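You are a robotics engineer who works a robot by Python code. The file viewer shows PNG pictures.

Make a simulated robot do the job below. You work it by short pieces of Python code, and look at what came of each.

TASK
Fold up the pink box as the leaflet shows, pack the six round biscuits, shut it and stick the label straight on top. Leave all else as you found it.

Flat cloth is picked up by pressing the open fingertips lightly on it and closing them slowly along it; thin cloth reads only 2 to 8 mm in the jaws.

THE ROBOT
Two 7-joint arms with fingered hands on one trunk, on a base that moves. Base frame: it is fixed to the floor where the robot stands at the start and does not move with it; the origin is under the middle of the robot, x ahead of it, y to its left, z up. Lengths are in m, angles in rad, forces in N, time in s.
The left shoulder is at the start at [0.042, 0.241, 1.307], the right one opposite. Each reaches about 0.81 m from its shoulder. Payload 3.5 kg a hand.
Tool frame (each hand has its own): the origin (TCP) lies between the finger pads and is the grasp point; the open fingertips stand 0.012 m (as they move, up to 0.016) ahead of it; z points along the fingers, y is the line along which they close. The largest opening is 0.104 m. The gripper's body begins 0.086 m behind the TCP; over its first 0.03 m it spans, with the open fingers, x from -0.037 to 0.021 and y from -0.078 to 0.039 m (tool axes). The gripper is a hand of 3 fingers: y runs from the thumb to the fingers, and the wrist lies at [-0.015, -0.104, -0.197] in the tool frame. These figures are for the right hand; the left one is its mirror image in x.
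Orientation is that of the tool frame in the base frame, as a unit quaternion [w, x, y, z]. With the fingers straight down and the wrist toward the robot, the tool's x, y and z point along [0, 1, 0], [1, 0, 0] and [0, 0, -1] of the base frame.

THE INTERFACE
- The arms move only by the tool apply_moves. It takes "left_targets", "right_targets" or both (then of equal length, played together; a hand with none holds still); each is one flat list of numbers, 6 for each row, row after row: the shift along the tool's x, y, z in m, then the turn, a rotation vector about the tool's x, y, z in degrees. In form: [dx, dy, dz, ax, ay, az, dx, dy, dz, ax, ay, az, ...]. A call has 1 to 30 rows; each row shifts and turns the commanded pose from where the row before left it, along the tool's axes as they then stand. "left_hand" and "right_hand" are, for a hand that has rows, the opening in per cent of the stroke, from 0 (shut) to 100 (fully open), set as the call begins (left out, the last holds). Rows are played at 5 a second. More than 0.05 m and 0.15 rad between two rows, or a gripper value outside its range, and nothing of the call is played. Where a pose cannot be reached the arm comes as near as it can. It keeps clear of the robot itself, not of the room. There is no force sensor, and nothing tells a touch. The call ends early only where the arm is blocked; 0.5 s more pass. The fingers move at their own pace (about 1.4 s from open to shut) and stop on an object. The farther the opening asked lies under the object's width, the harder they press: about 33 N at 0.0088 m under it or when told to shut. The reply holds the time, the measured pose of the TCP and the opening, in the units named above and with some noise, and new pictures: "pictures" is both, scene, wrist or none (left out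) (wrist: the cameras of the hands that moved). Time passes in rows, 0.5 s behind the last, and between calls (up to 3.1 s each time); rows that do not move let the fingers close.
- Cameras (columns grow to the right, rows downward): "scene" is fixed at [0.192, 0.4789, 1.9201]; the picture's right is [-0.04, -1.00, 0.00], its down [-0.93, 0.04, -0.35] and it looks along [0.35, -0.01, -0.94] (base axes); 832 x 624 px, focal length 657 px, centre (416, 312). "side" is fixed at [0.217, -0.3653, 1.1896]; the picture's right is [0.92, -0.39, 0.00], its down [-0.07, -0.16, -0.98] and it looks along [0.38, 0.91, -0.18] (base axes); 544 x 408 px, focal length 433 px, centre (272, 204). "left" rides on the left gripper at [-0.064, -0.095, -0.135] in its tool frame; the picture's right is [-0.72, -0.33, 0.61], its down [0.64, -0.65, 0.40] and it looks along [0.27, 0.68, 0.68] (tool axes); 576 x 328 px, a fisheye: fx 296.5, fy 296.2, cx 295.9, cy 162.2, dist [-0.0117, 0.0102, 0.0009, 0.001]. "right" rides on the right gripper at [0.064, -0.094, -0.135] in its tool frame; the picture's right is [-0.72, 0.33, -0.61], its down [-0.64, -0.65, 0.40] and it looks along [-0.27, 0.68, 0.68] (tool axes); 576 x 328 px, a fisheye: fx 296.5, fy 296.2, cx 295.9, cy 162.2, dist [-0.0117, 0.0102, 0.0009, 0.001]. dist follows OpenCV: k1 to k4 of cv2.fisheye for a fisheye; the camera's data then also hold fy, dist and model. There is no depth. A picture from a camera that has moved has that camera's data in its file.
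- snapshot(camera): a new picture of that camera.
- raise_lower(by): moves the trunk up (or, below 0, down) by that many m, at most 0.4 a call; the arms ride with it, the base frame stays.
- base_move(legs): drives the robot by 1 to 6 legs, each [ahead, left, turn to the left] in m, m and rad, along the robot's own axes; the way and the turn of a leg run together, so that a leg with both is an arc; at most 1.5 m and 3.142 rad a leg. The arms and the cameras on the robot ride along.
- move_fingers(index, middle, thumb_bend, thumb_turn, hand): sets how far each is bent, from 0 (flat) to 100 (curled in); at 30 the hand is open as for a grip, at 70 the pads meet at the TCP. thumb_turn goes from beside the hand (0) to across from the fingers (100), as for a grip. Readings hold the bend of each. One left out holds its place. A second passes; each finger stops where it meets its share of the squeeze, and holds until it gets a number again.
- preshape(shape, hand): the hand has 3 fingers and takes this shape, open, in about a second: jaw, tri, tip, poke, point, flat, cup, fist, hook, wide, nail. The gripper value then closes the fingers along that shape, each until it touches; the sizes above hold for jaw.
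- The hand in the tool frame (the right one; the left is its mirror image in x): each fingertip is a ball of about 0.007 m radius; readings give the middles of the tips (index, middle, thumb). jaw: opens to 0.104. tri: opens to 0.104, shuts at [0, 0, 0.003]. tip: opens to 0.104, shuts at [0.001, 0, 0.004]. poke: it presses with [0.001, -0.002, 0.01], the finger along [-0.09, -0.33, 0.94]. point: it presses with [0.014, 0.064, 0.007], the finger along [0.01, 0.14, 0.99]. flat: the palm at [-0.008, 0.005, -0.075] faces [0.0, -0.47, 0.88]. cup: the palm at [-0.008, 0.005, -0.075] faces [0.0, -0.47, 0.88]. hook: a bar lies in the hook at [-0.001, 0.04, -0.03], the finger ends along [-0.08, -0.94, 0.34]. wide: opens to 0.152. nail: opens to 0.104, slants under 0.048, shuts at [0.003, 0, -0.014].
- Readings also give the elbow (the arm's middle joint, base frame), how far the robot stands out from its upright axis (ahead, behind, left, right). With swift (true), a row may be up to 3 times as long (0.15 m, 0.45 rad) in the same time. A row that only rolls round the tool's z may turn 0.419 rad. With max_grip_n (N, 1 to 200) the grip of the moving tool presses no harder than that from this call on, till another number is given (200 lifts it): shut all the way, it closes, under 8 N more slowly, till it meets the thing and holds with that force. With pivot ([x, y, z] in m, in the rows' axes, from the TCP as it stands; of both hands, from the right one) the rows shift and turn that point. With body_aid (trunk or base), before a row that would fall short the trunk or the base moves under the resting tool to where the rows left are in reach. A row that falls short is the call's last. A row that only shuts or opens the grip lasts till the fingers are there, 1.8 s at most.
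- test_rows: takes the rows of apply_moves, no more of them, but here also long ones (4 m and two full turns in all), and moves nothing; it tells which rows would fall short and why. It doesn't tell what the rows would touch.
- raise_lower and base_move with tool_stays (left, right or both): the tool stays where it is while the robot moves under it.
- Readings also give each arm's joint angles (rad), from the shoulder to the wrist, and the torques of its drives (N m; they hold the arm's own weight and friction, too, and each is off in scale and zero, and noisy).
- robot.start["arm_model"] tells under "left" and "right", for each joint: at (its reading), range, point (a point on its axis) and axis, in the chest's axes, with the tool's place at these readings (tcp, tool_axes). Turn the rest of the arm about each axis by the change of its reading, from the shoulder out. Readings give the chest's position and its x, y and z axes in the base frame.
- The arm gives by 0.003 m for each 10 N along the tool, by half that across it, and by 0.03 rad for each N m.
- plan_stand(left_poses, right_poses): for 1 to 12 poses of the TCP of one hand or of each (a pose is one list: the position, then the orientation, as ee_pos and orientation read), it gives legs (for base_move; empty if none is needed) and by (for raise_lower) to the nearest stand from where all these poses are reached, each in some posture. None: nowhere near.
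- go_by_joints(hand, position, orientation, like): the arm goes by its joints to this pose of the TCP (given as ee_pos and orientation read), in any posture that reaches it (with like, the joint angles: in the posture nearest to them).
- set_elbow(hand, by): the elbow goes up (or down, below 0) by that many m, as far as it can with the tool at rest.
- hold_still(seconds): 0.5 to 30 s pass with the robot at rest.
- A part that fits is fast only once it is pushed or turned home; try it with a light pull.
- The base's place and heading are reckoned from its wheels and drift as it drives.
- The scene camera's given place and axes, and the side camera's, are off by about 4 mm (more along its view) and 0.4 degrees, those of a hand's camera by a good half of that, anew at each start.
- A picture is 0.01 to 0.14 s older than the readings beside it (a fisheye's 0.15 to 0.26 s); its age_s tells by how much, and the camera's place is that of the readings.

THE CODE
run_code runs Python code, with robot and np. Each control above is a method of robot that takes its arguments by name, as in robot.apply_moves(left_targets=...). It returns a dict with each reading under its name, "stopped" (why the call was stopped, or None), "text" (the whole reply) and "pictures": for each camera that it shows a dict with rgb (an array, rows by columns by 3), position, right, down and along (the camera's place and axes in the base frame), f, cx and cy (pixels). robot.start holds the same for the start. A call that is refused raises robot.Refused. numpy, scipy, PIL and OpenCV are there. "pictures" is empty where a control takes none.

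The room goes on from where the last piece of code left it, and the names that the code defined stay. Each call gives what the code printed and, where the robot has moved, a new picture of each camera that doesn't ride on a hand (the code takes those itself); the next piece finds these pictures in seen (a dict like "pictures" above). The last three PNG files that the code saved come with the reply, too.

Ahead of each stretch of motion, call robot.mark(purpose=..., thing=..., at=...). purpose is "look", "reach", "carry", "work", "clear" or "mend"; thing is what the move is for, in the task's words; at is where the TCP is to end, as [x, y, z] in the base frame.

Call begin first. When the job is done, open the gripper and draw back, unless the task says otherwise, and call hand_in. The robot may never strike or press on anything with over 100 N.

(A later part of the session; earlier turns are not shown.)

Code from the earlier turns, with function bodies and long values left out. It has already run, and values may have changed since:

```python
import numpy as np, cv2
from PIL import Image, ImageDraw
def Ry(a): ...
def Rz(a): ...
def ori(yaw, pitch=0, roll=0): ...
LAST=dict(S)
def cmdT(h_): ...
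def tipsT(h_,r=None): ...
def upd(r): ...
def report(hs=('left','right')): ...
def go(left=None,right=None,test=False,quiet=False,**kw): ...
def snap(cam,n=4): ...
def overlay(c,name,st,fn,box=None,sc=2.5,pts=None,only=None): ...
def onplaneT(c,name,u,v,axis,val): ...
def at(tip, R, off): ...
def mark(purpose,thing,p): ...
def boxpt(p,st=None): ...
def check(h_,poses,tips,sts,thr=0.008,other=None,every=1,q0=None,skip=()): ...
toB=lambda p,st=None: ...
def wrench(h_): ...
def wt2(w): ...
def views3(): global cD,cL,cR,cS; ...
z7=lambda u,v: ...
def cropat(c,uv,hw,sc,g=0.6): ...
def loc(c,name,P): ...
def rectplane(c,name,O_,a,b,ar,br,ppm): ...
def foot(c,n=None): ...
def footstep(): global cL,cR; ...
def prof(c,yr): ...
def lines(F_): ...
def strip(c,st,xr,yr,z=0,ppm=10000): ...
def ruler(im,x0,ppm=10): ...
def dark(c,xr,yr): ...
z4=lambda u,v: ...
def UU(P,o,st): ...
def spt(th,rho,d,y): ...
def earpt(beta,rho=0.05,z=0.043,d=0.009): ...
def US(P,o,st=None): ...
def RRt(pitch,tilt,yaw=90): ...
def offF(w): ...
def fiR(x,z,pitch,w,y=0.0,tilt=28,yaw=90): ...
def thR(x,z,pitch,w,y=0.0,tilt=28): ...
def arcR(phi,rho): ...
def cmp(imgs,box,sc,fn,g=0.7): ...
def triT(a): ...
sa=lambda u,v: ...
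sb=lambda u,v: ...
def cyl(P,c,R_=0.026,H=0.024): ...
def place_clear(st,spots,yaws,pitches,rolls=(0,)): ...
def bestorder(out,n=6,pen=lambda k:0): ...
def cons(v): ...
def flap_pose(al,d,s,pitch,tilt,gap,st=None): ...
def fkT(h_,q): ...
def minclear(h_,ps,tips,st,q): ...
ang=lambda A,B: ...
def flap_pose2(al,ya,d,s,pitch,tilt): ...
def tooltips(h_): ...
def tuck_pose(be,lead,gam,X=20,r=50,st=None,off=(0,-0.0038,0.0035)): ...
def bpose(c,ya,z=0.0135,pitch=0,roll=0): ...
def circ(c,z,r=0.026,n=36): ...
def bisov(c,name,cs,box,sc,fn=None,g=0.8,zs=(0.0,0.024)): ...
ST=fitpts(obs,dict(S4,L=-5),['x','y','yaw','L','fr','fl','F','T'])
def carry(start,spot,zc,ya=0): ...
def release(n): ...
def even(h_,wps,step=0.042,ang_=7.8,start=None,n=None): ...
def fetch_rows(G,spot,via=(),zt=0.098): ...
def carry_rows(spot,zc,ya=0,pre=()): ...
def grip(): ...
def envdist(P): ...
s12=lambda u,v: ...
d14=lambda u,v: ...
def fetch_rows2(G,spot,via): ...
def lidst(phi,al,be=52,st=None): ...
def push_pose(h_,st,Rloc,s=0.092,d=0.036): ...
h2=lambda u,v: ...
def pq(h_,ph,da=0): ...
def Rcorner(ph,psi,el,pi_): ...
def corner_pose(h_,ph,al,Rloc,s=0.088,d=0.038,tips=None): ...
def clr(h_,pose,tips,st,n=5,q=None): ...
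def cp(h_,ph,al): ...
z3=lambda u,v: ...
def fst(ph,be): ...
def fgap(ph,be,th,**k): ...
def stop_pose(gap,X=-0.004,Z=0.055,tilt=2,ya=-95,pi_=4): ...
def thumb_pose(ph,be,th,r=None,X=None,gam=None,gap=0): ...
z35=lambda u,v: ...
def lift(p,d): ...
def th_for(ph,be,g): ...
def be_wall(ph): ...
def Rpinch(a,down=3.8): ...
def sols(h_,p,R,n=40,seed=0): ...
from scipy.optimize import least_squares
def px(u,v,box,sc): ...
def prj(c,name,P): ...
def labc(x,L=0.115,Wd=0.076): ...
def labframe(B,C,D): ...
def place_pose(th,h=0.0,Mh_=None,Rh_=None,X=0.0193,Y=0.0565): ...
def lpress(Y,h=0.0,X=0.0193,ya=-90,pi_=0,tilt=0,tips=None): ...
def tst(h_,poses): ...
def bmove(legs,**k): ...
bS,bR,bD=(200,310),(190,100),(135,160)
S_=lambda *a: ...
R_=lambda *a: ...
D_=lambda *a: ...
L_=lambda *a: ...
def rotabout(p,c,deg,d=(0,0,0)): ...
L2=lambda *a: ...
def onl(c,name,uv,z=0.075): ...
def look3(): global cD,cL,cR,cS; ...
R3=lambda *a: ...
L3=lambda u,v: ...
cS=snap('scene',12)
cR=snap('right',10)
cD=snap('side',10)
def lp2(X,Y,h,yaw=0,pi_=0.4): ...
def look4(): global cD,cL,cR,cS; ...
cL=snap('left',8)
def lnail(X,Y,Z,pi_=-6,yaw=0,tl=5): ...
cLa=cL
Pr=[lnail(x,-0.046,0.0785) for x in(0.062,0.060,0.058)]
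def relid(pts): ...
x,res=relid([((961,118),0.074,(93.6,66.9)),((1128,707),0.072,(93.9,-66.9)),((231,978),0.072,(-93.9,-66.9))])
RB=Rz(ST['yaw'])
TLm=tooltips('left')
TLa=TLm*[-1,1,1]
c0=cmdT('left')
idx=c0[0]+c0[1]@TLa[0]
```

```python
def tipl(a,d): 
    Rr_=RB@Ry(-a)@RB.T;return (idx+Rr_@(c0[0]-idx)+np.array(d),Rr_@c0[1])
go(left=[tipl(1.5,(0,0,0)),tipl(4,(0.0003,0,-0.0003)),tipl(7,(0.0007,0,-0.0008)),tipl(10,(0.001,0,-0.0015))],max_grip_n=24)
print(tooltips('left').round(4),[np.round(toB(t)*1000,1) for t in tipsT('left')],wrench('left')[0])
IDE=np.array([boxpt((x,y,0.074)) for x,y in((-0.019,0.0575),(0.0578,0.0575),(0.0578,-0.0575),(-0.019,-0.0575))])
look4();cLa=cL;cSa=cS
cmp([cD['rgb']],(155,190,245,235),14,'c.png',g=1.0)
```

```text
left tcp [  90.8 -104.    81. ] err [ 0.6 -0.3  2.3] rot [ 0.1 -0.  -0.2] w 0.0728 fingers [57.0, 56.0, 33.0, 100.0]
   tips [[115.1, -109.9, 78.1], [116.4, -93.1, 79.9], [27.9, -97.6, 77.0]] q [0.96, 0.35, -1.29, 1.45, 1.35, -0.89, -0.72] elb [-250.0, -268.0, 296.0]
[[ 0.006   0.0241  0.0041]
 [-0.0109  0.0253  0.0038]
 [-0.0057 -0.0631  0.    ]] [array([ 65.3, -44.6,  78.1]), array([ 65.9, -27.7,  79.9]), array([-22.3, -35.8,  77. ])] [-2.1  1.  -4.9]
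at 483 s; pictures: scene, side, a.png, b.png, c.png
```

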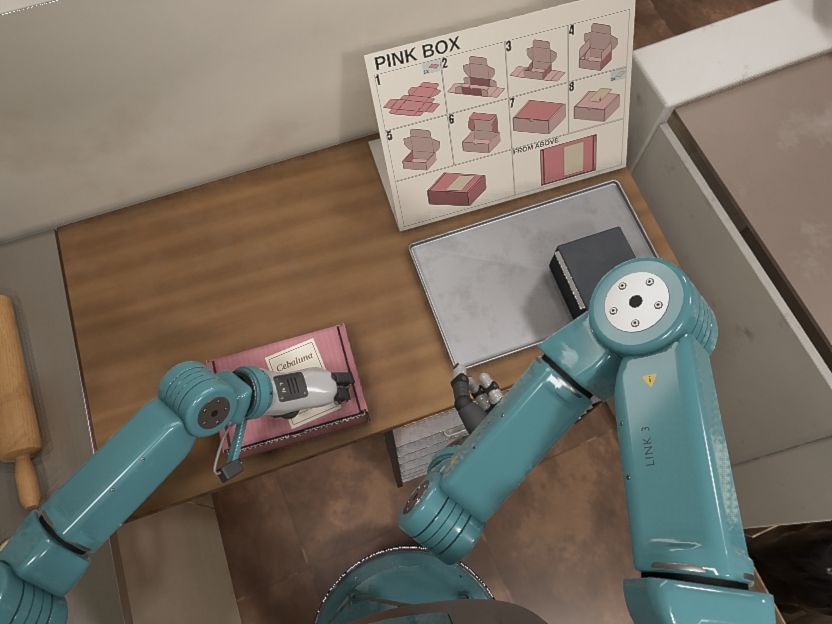

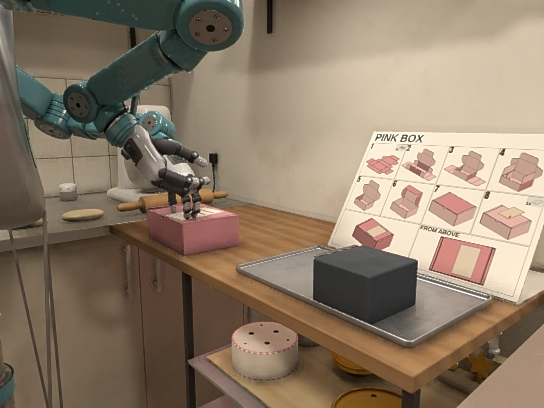

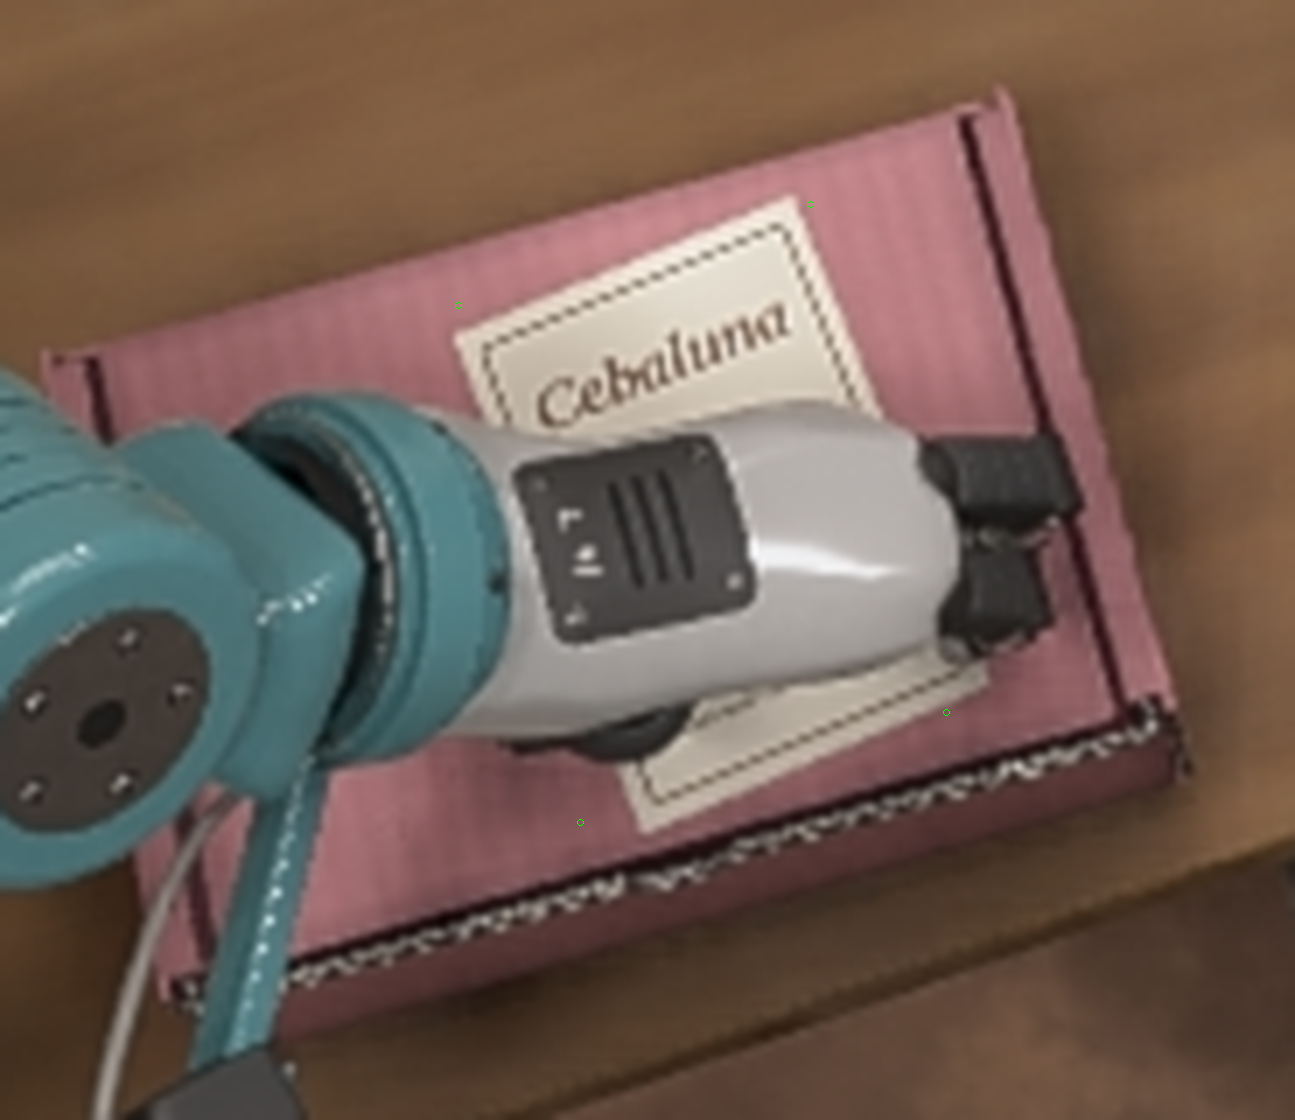

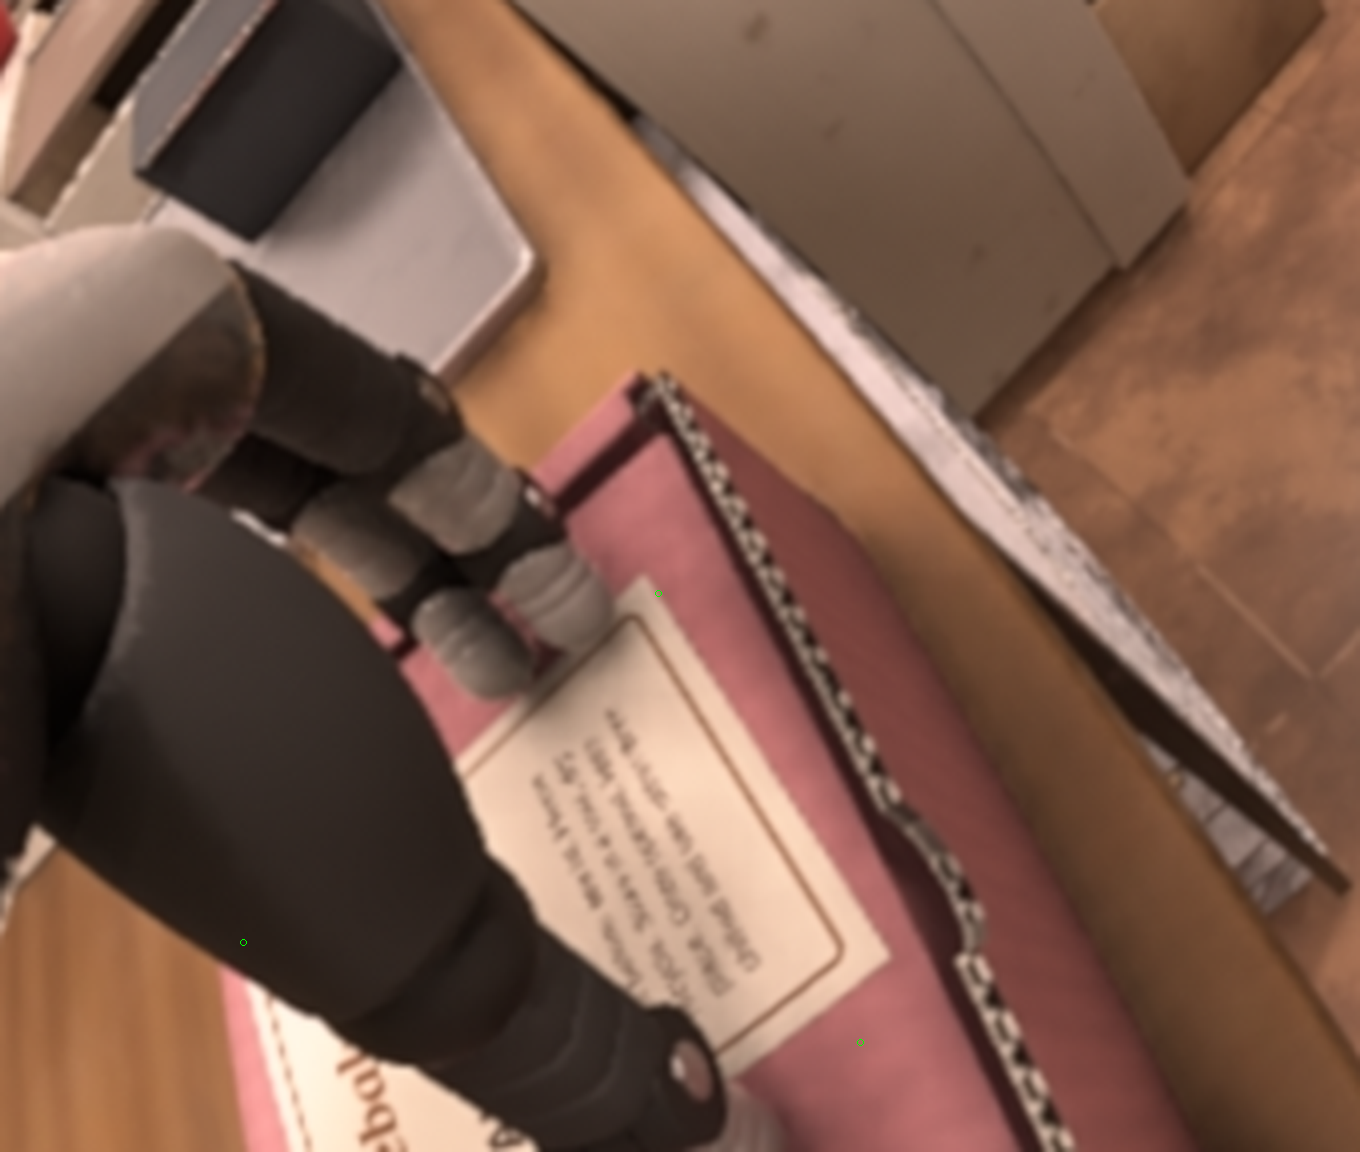

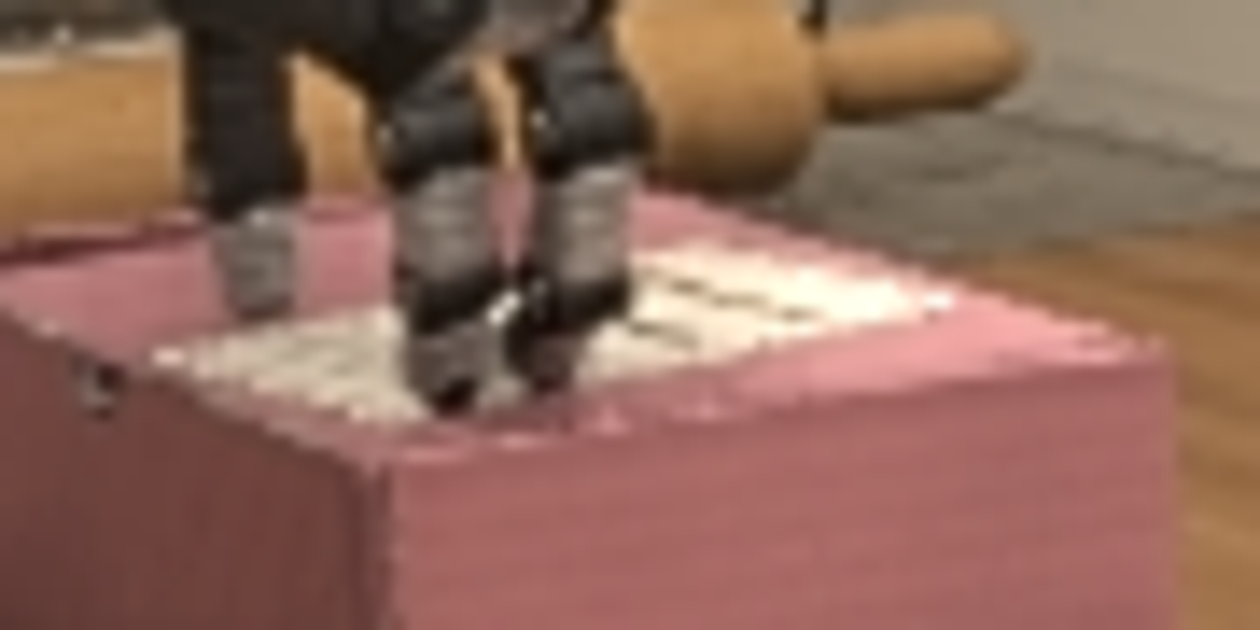

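```python
go(left=[tipl(10.6,(0.0015,0,-0.0032)),tipl(11.2,(0.002,0,-0.0042))])
print([np.round(toB(t)*1000,1) for t in tipsT('left')],wrench('left')[0])
upd(robot.move_fingers(hand='left',index=64));report(('left',))
print(tooltips('left').round(4),[np.round(toB(t)*1000,1) for t in tipsT('left')],wrench('left')[0])
look4()
cmp([cLa['rgb'],cL['rgb']],(260,130,400,290),5,'c.png',g=1.0)
```

```text
left tcp [  90.8 -103.8   80.8] err [-0.3 -0.1  5.3] rot [0.4 0.8 0.1] w 0.0722 fingers [57.0, 56.0, 36.0, 100.0]
   tips [[113.8, -109.3, 78.1], [116.3, -92.8, 79.9], [27.9, -96.6, 77.5]] q [0.96, 0.35, -1.29, 1.45, 1.36, -0.89, -0.73] elb [-253.0, -266.0, 297.0]
[array([ 64. , -44. ,  78.1]), array([ 65.8, -27.4,  79.9]), array([-22.4, -34.8,  77.5])] [  1.4   2.2 -12.5]
left tcp [  93.8 -104.    82. ] err [ 2.6 -0.3  6.5] rot [ 0.4 -0.1  0.2] w 0.069 fingers [58.0, 56.0, 35.0, 100.0]
   tips [[115.3, -110.6, 77.5], [119.3, -93.0, 81.5], [32.1, -97.0, 76.7]] q [0.95, 0.35, -1.28, 1.45, 1.36, -0.88, -0.74] elb [-254.0, -268.0, 296.0]
[[ 0.007   0.0211  0.0059]
 [-0.0109  0.0253  0.0038]
 [-0.0066 -0.0619  0.0001]] [array([ 65.5, -45.3,  77.5]), array([ 68.7, -27.5,  81.5]), array([-18.2, -35.1,  76.7])] [ -1.9   0.4 -13.7]
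at 485 s; pictures: scene, side, a.png, b.png, c.png
```

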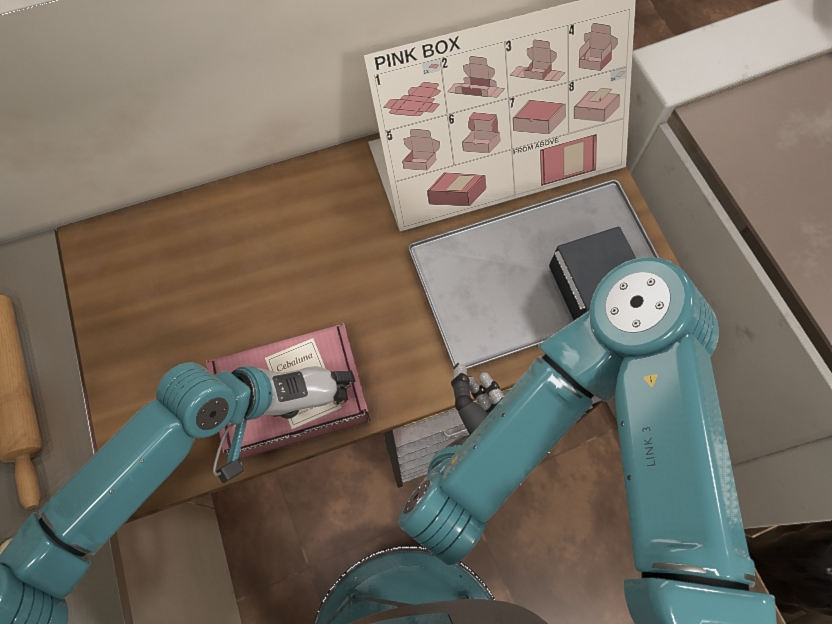

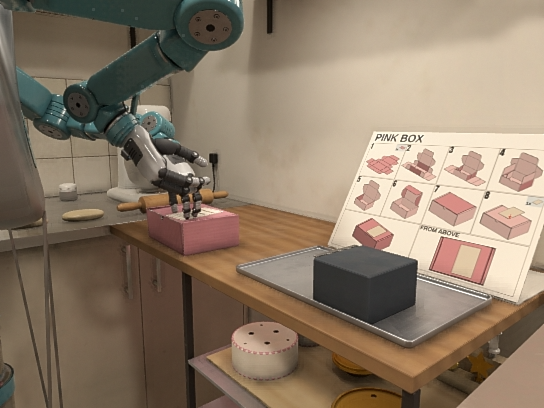

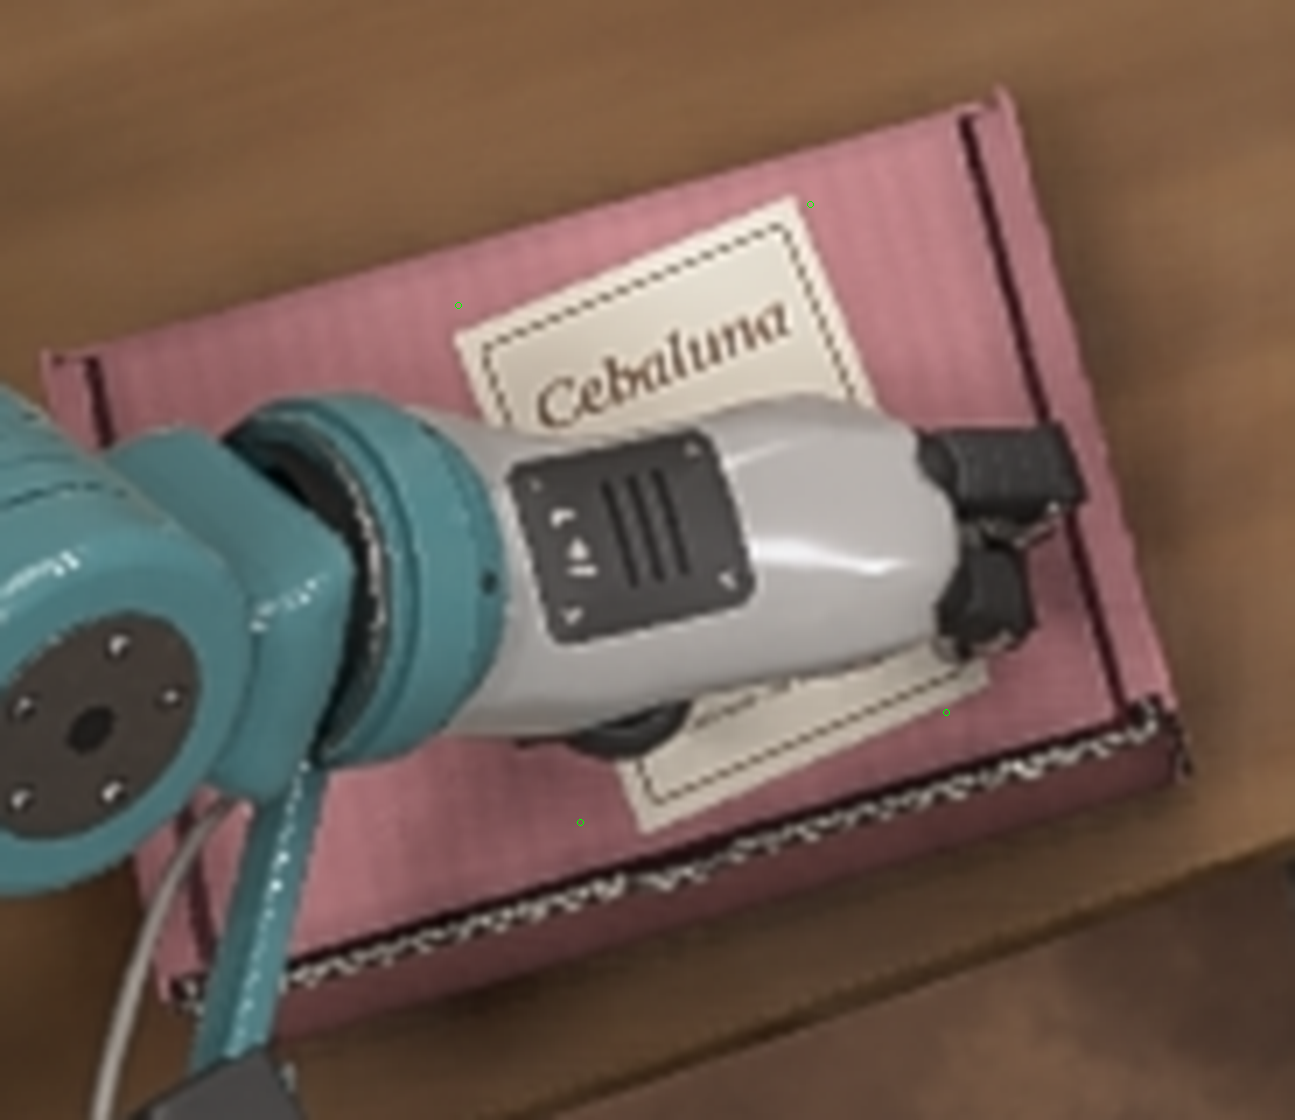

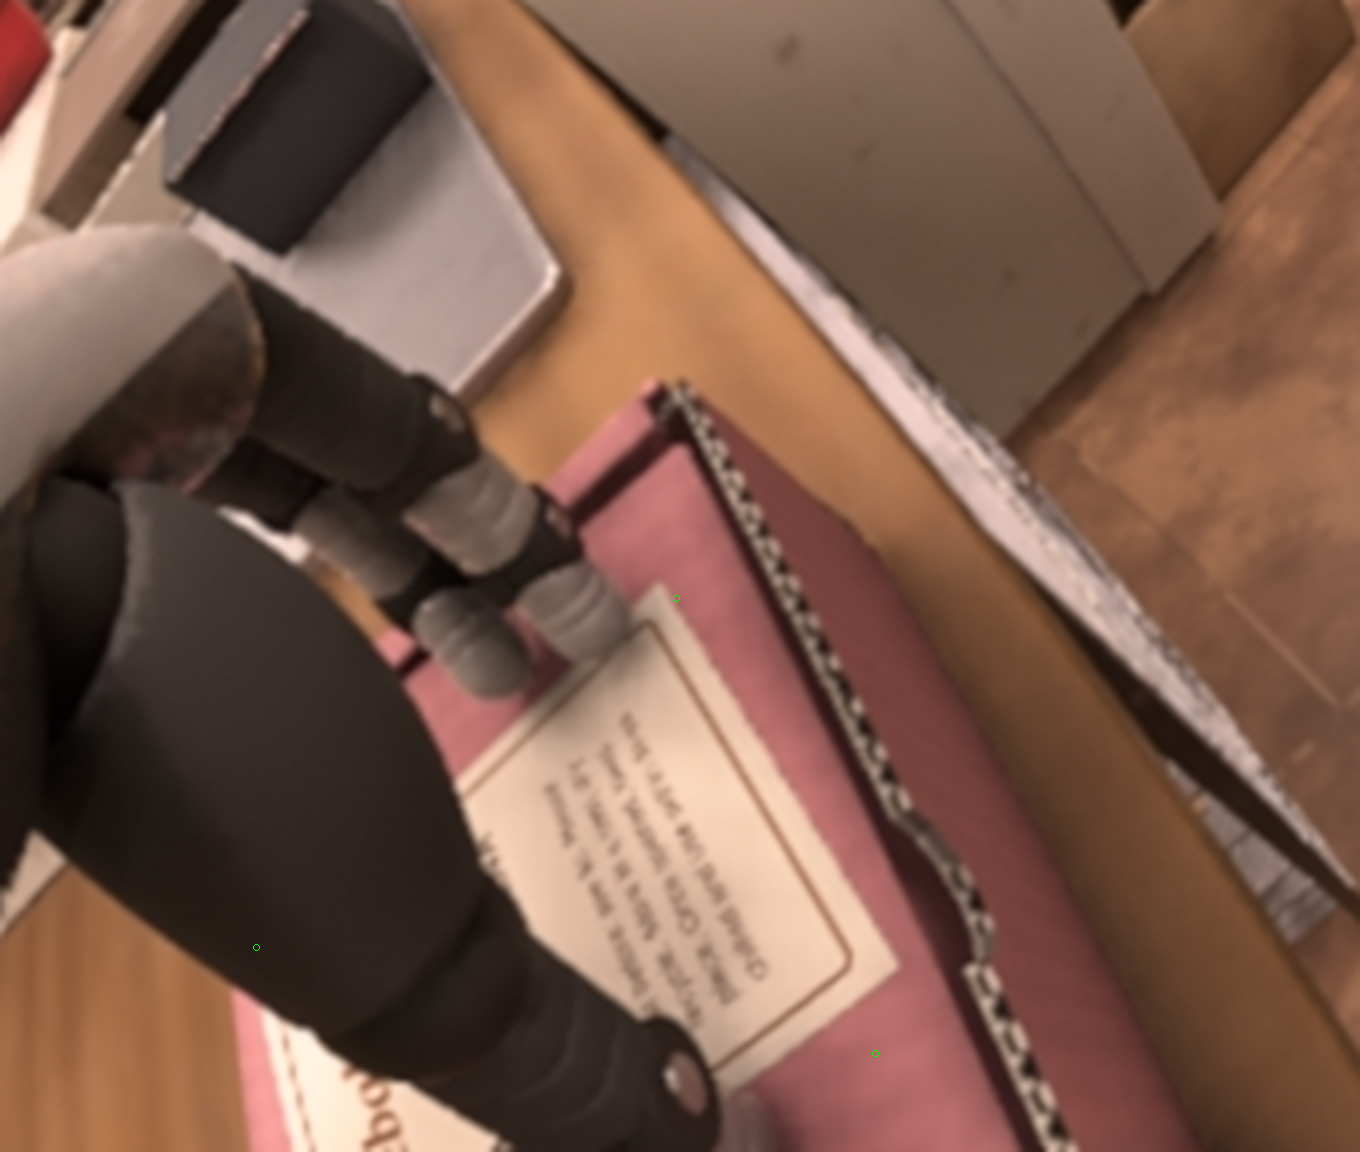

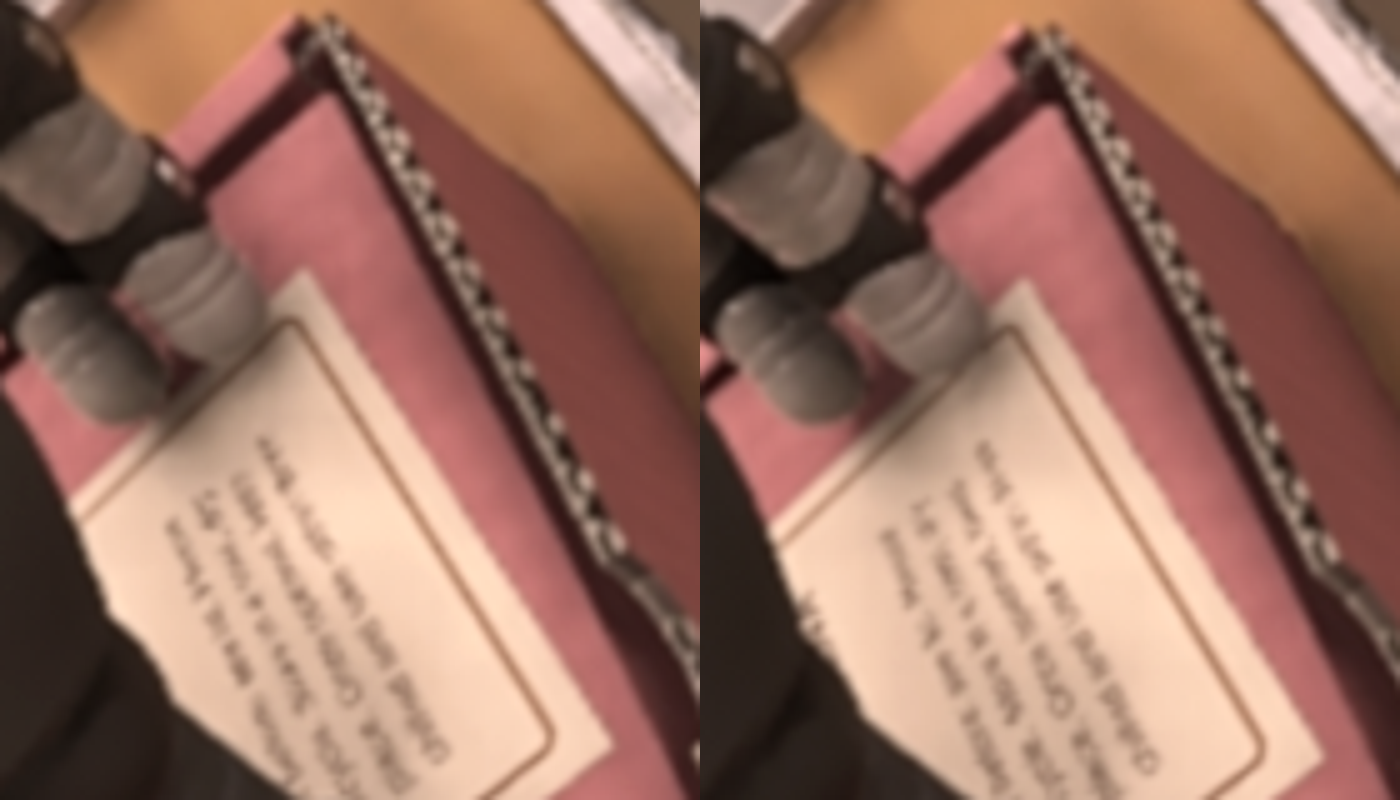

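```python
x,res=relid([((957,119),0.074,(93.6,66.9)),((1121,708),0.072,(93.9,-66.9)),((100,360),0.074,(-93.6,66.9))]);print(x,res)
ST['x'],ST['y'],ST['yaw']=x[0]*1000,x[1]*1000,x[2];RB=Rz(ST['yaw']);stc=fst(-1.3,90)
print('B',onl(*S_(794,195)),'C',onl(*S_(453,335)),'A',onl(*S_(990,682),0.073),'D',onl(*S_(642,834),0.073))
TJ=wt2(0.085);print(TJ)
def Rchis(a,hd):
    z=np.array([-np.sin(np.radians(a)),0,-np.cos(np.radians(a))]);y=np.array([np.cos(np.radians(a)),0,-np.sin(np.radians(a))])
    return RB@Rz(hd-180)@np.c_[np.cross(y,z),y,z]
qn=np.array(LAST['right_joint angles'])
for a in(30,40):
  for hd in(180,165,150):
    p=at(boxpt((0.068,-0.045,0.079)),Rchis(a,hd),TJ[1]);c,q=clr('right',p,TJ,stc,4,qn)
    print(a,hd,np.round(p[0]*1000),'wrist',np.round((p[0]+p[1]@[-0.015,-0.104,-0.197])*1000),np.round(q,2),c,'rot',round(np.degrees(ang(p[1],cmdT('right')[1]))),tst('right',even('right',[lift(p,(0.03,0,0.04)),p]))[:60])
```

```text
[ 0.0507 -0.062  -2.7239] [ 0.3  0.   0.1 -0.1 -0.3  0.1]
B [55.8, 59.9, 75.0] C [-20.6, 50.3, 75.0] A [69.4, -54.0, 73.0] D [-6.3, -63.9, 73.0]
[[ 0.006   0.0487  0.0044]
 [-0.011   0.0487  0.0056]
 [ 0.     -0.0497  0.0034]]
30 180 [ 78. -97. 108.] wrist [  85. -113.  331.] [ 1.55  0.16 -1.97  1.47  1.54 -1.28 -2.98] [(1, 'L', 'middle3'), (14, 'Ir', 'index2'), (14, 'Rr', 'index2'), (14, 'fr', 'index2')] rot 84 right hand would fall short: row 10, 11 (row 10: joint 7 at 
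30 165 [ 82. -88. 108.] wrist [  86. -105.  331.] [ 1.49  0.17 -1.88  1.42  1.51 -1.35 -2.98] [(1, 'L', 'middle3'), (12, 'Ir', 'index2'), (12, 'Rr', 'index2'), (12, 'fr', 'index3')] rot 73 right hand would fall short: row 10 (row 10: joint 7 at its 
30 150 [ 89. -80. 108.] wrist [ 88. -97. 331.] [ 1.42  0.18 -1.78  1.38  1.46 -1.43 -2.91] [(1, 'L', 'middle3'), (10, 'Ir', 'index3'), (10, 'Rr', 'index3'), (10, 'fr', 'index3')] rot 63 every row is in reach
40 180 [ 83. -98. 115.] wrist [ 130. -115.  332.] [ 1.56  0.3  -1.97  1.59  1.53 -1.11 -2.98] [(1, 'L', 'middle3'), (11, 'Ir', 'index2'), (11, 'Rr', 'index2'), (11, 'fr', 'index2')] rot 84 right hand would fall short: row 10, 11 (row 10: joint 7 at 
40 165 [ 88. -89. 115.] wrist [ 128. -118.  332.] [ 1.52  0.31 -1.91  1.59  1.48 -1.16 -2.98] [(1, 'L', 'middle3'), (9, 'Ir', 'index2'), (9, 'Rr', 'index2'), (10, 'fr', 'index2')] rot 72 right hand would fall short: row 10 (row 10: joint 7 at its 
40 150 [ 94. -83. 115.] wrist [ 125. -121.  332.] [ 1.43  0.33 -1.79  1.59  1.38 -1.25 -2.83] [(1, 'L', 'middle3'), (7, 'Ir', 'index2'), (7, 'Rr', 'index2'), (8, 'fr', 'index3')] rot 61 every row is in reach
at 485 s; pictures: scene, side
```

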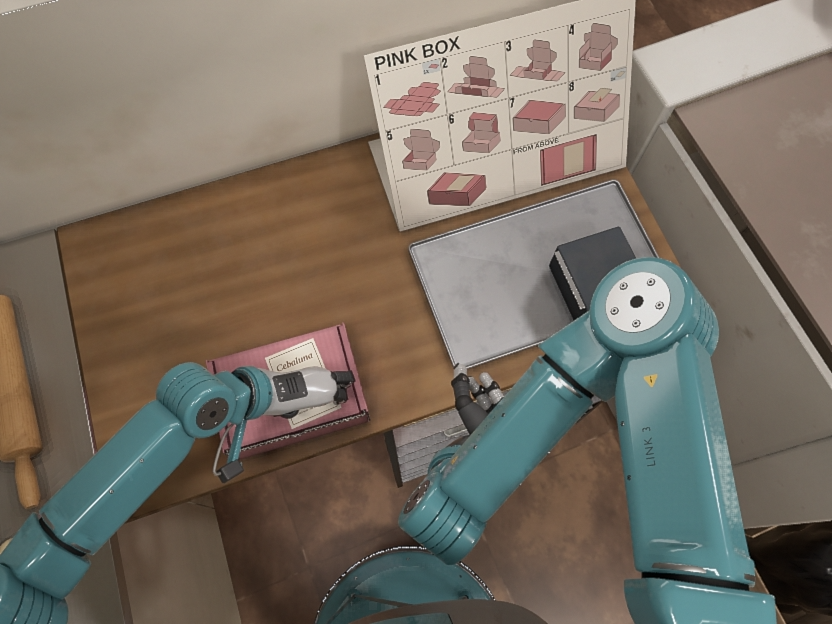

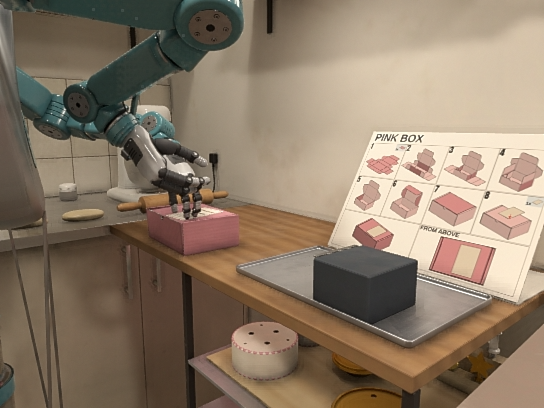

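```python
TCl=np.array([[0.0066,0.0306,0.0043],[-0.0106,0.0314,0.004],[0,-0.0321,0.0031]])
def lstop(gap,Z=0.059,pi_=30,Y=-0.044):
    return at(boxpt((-0.104-0.0075-gap,Y,Z)),RB@ori(-90,pi_),TCl[2]*[-1,1,1])
c0=cmdT('left');U1=[lift(c0,(0.001,0,0.010)),lift(c0,(-0.006,0,0.026))]
Lr=even('left',[lstop(-0.03,0.10,14),lstop(0.012,0.082,26),lstop(0.008,0.061),lstop(0.0015)],step=0.03,ang_=6,start=U1[-1])
print(len(Lr),[np.round(toB(Lr[-1][0]+Lr[-1][1]@(t*[-1,1,1]))*1000,1) for t in TCl])
RC=Rchis(40,148)
def rch(X,Z,Y=-0.045,tip=None): return at(boxpt((X,Y,Z)),RC,TJ[1] if tip is None else tip)
Rr=even('right',[rch(0.125,0.135,-0.055),rch(0.084,0.098,-0.047),rch(0.080,0.088)],step=0.03,ang_=7);print(len(Rr))
n=max(len(Lr),len(Rr));Lp=Lr+[Lr[-1]]*(n-len(Lr));Rp=[cmdT('right')]*(n-len(Rr))+Rr
check('left',Lp,TCl,stc,0.008,other=('right',Rp,TJ),skip=('torso',))
check('right',Rp+[rch(0.05,0.079)],TJ,stc,0.012,other=('left',Lp,TCl),skip=('torso',))
go(left=U1+Lp+[Lp[-1]],right=[cmdT('right')]*2+Rp+[rch(0.05,0.079)],test=True)
```

```text
6 [array([-58.1, -50.6,  89.3]), array([-57.6, -33.4,  90. ]), array([-113.,  -44.,   59.])]
11
0   
1   
2   
3   
4   
5   eFl/thumb3 3, Ol/thumb3 0, Il/thumb3 7
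6   eFl/thumb3 3, Ol/thumb3 0, Il/thumb3 7
7   eFl/thumb3 3, Ol/thumb3 0, Il/thumb3 7
8   eFl/thumb3 3, Ol/thumb3 0, Il/thumb3 7
9   eFl/thumb3 3, Ol/thumb3 0, Il/thumb3 7
10  [0.5, 0.4, -0.5, 1.2, 1.8, -1.3, -1.5] eFl/thumb3 3, Ol/thumb3 0, Il/thumb3 7
0   
1   
2   
3   
4   
5   
6   
7   
8   
9   
10   L/middle3 10, fr/index3 11, Rr/index3 9, Ir/index3 9
11  [1.4, 0.3, -1.8, 1.5, 1.4, -1.3, -2.8] L/middle3 1
every row is in reach
left fingertips at the last pose, as now bent (base frame): [[0.373, 0.715, 0.996], [0.391, 0.716, 0.999], [0.369, 0.79, 0.959]]
right fingertips at the last pose, as now bent (base frame): [[0.429, 0.621, 1.014], [0.415, 0.632, 1.019], [0.434, 0.653, 1.042]]
at 485 s; pictures: scene, side
```

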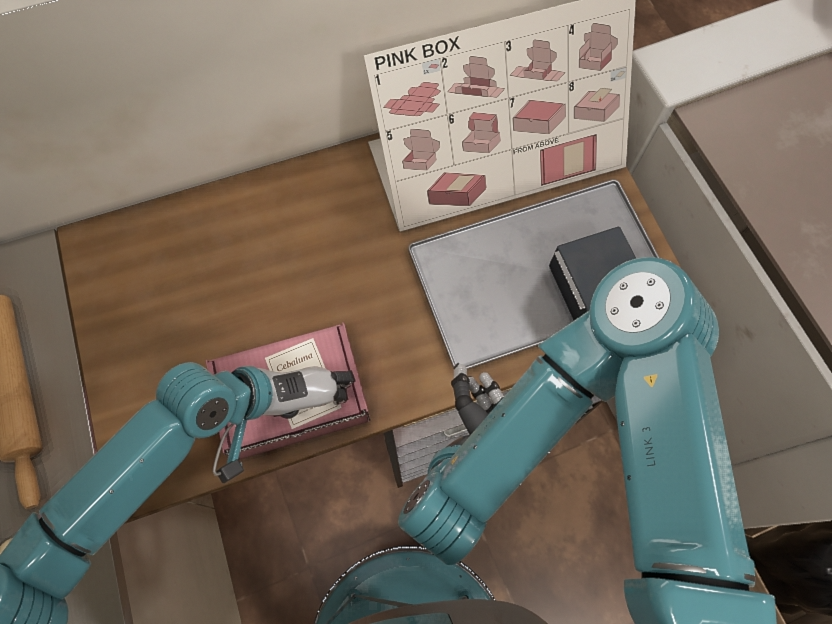

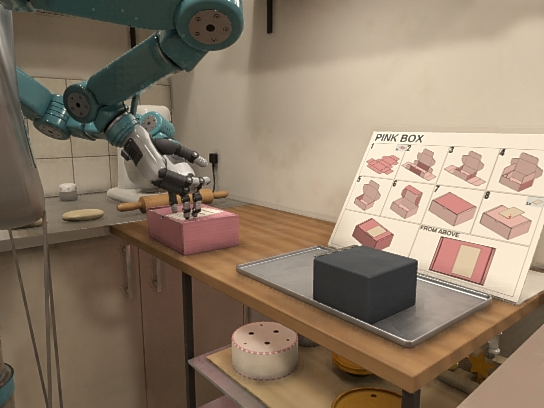

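```python
mark('mend','label: back the box with the left thumb',lstop(0.0)[0])
go(left=U1)
Rr=even('right',[rch(0.125,0.135,-0.055),rch(0.081,0.098,-0.047),rch(0.076,0.086)],step=0.03,ang_=7)
Lp=Lr[:-1]+[Lr[-2]]*(len(Rr)-len(Lr)+1)
go(left=Lp,right=Rr,left_hand=0.048/0.152*100,right_hand=0.085/0.152*100,max_grip_n=30)
print(tooltips('left').round(4),tooltips('right').round(4))
print([np.round(toB(t)*1000,1) for t in tipsT('left')],[np.round(toB(t)*1000,1) for t in tipsT('right')])
IDE=np.array([boxpt((x,y,0.074)) for x,y in((-0.019,0.0575),(0.0578,0.0575),(0.0578,-0.0575),(-0.019,-0.0575))])
def look5():
    global cS,cR,cL,cD
    cS=snap('scene',10);cR=snap('right',8);cL=snap('left',8);cD=snap('side',8)
    overlay(cS,'scene',None,'a.png',(200,310,385,470),7,pts=IDE)
    a=np.array(overlay(cR,'right',None,None,(150,60,430,328),3.3,pts=IDE));b=np.array(overlay(cL,'left',None,None,(220,60,500,328),3.3,pts=IDE));Image.fromarray(np.hstack([a,b])).save('b.png')
    cmp([cD['rgb']],(135,170,255,265),9,'c.png',g=0.8)
look5()
```

```text
left tcp [  84.9 -104.5  102. ] err [-0.2 -0.8  0.5] rot [ 0.2  0.2 -0.1] w 0.0665 fingers [62.0, 56.0, 27.0, 100.0]
   tips [[101.6, -111.6, 98.0], [110.5, -93.6, 101.3], [21.3, -94.6, 97.7]] q [0.98, 0.39, -1.27, 1.52, 1.37, -0.92, -0.7] elb [-261.0, -267.0, 304.0]
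left tcp [ -44.4 -103.5   98.8] err [ 2.9 -2.1 -0.3] rot [0.3 0.1 0.2] w 0.0474 wide [51.0, 51.0, 52.0, 100.0]
   tips [[-14.7, -110.8, 108.1], [-14.1, -94.1, 108.5], [-71.6, -102.1, 83.2]] q [0.73, 0.65, -0.94, 1.34, 2.03, -1.09, -1.48] elb [-340.0, -327.0, 285.0]
right tcp [102.8 -83.8 121.2] err [-0.2 -1.5 -0.4] rot [-0.1 -0.1  0.4] w 0.0883 wide [37.0, 37.0, 36.0, 98.0]
   tips [[135.5, -99.2, 86.3], [126.8, -113.8, 87.0], [69.1, -60.0, 151.6]] q [1.56, 0.32, -1.94, 1.62, 1.48, -1.14, -2.78] elb [375.0, -211.0, 445.0]
[[ 0.0059  0.031   0.0046]
 [-0.0108  0.031   0.0043]
 [-0.0001 -0.0313  0.0022]] [[ 0.0057  0.0497  0.0039]
 [-0.0112  0.0501  0.0028]
 [ 0.0006 -0.0512  0.0031]]
[array([-63.1, -51.8, 108.1]), array([-63.2, -35.1, 108.5]), array([-120.2,  -45.9,   83.2])] [array([ 86.4, -33.2,  86.3]), array([ 78.4, -48.1,  87. ]), array([ 18.3,   2.9, 151.6])]
at 488 s; pictures: scene, side, a.png, b.png, c.png
```

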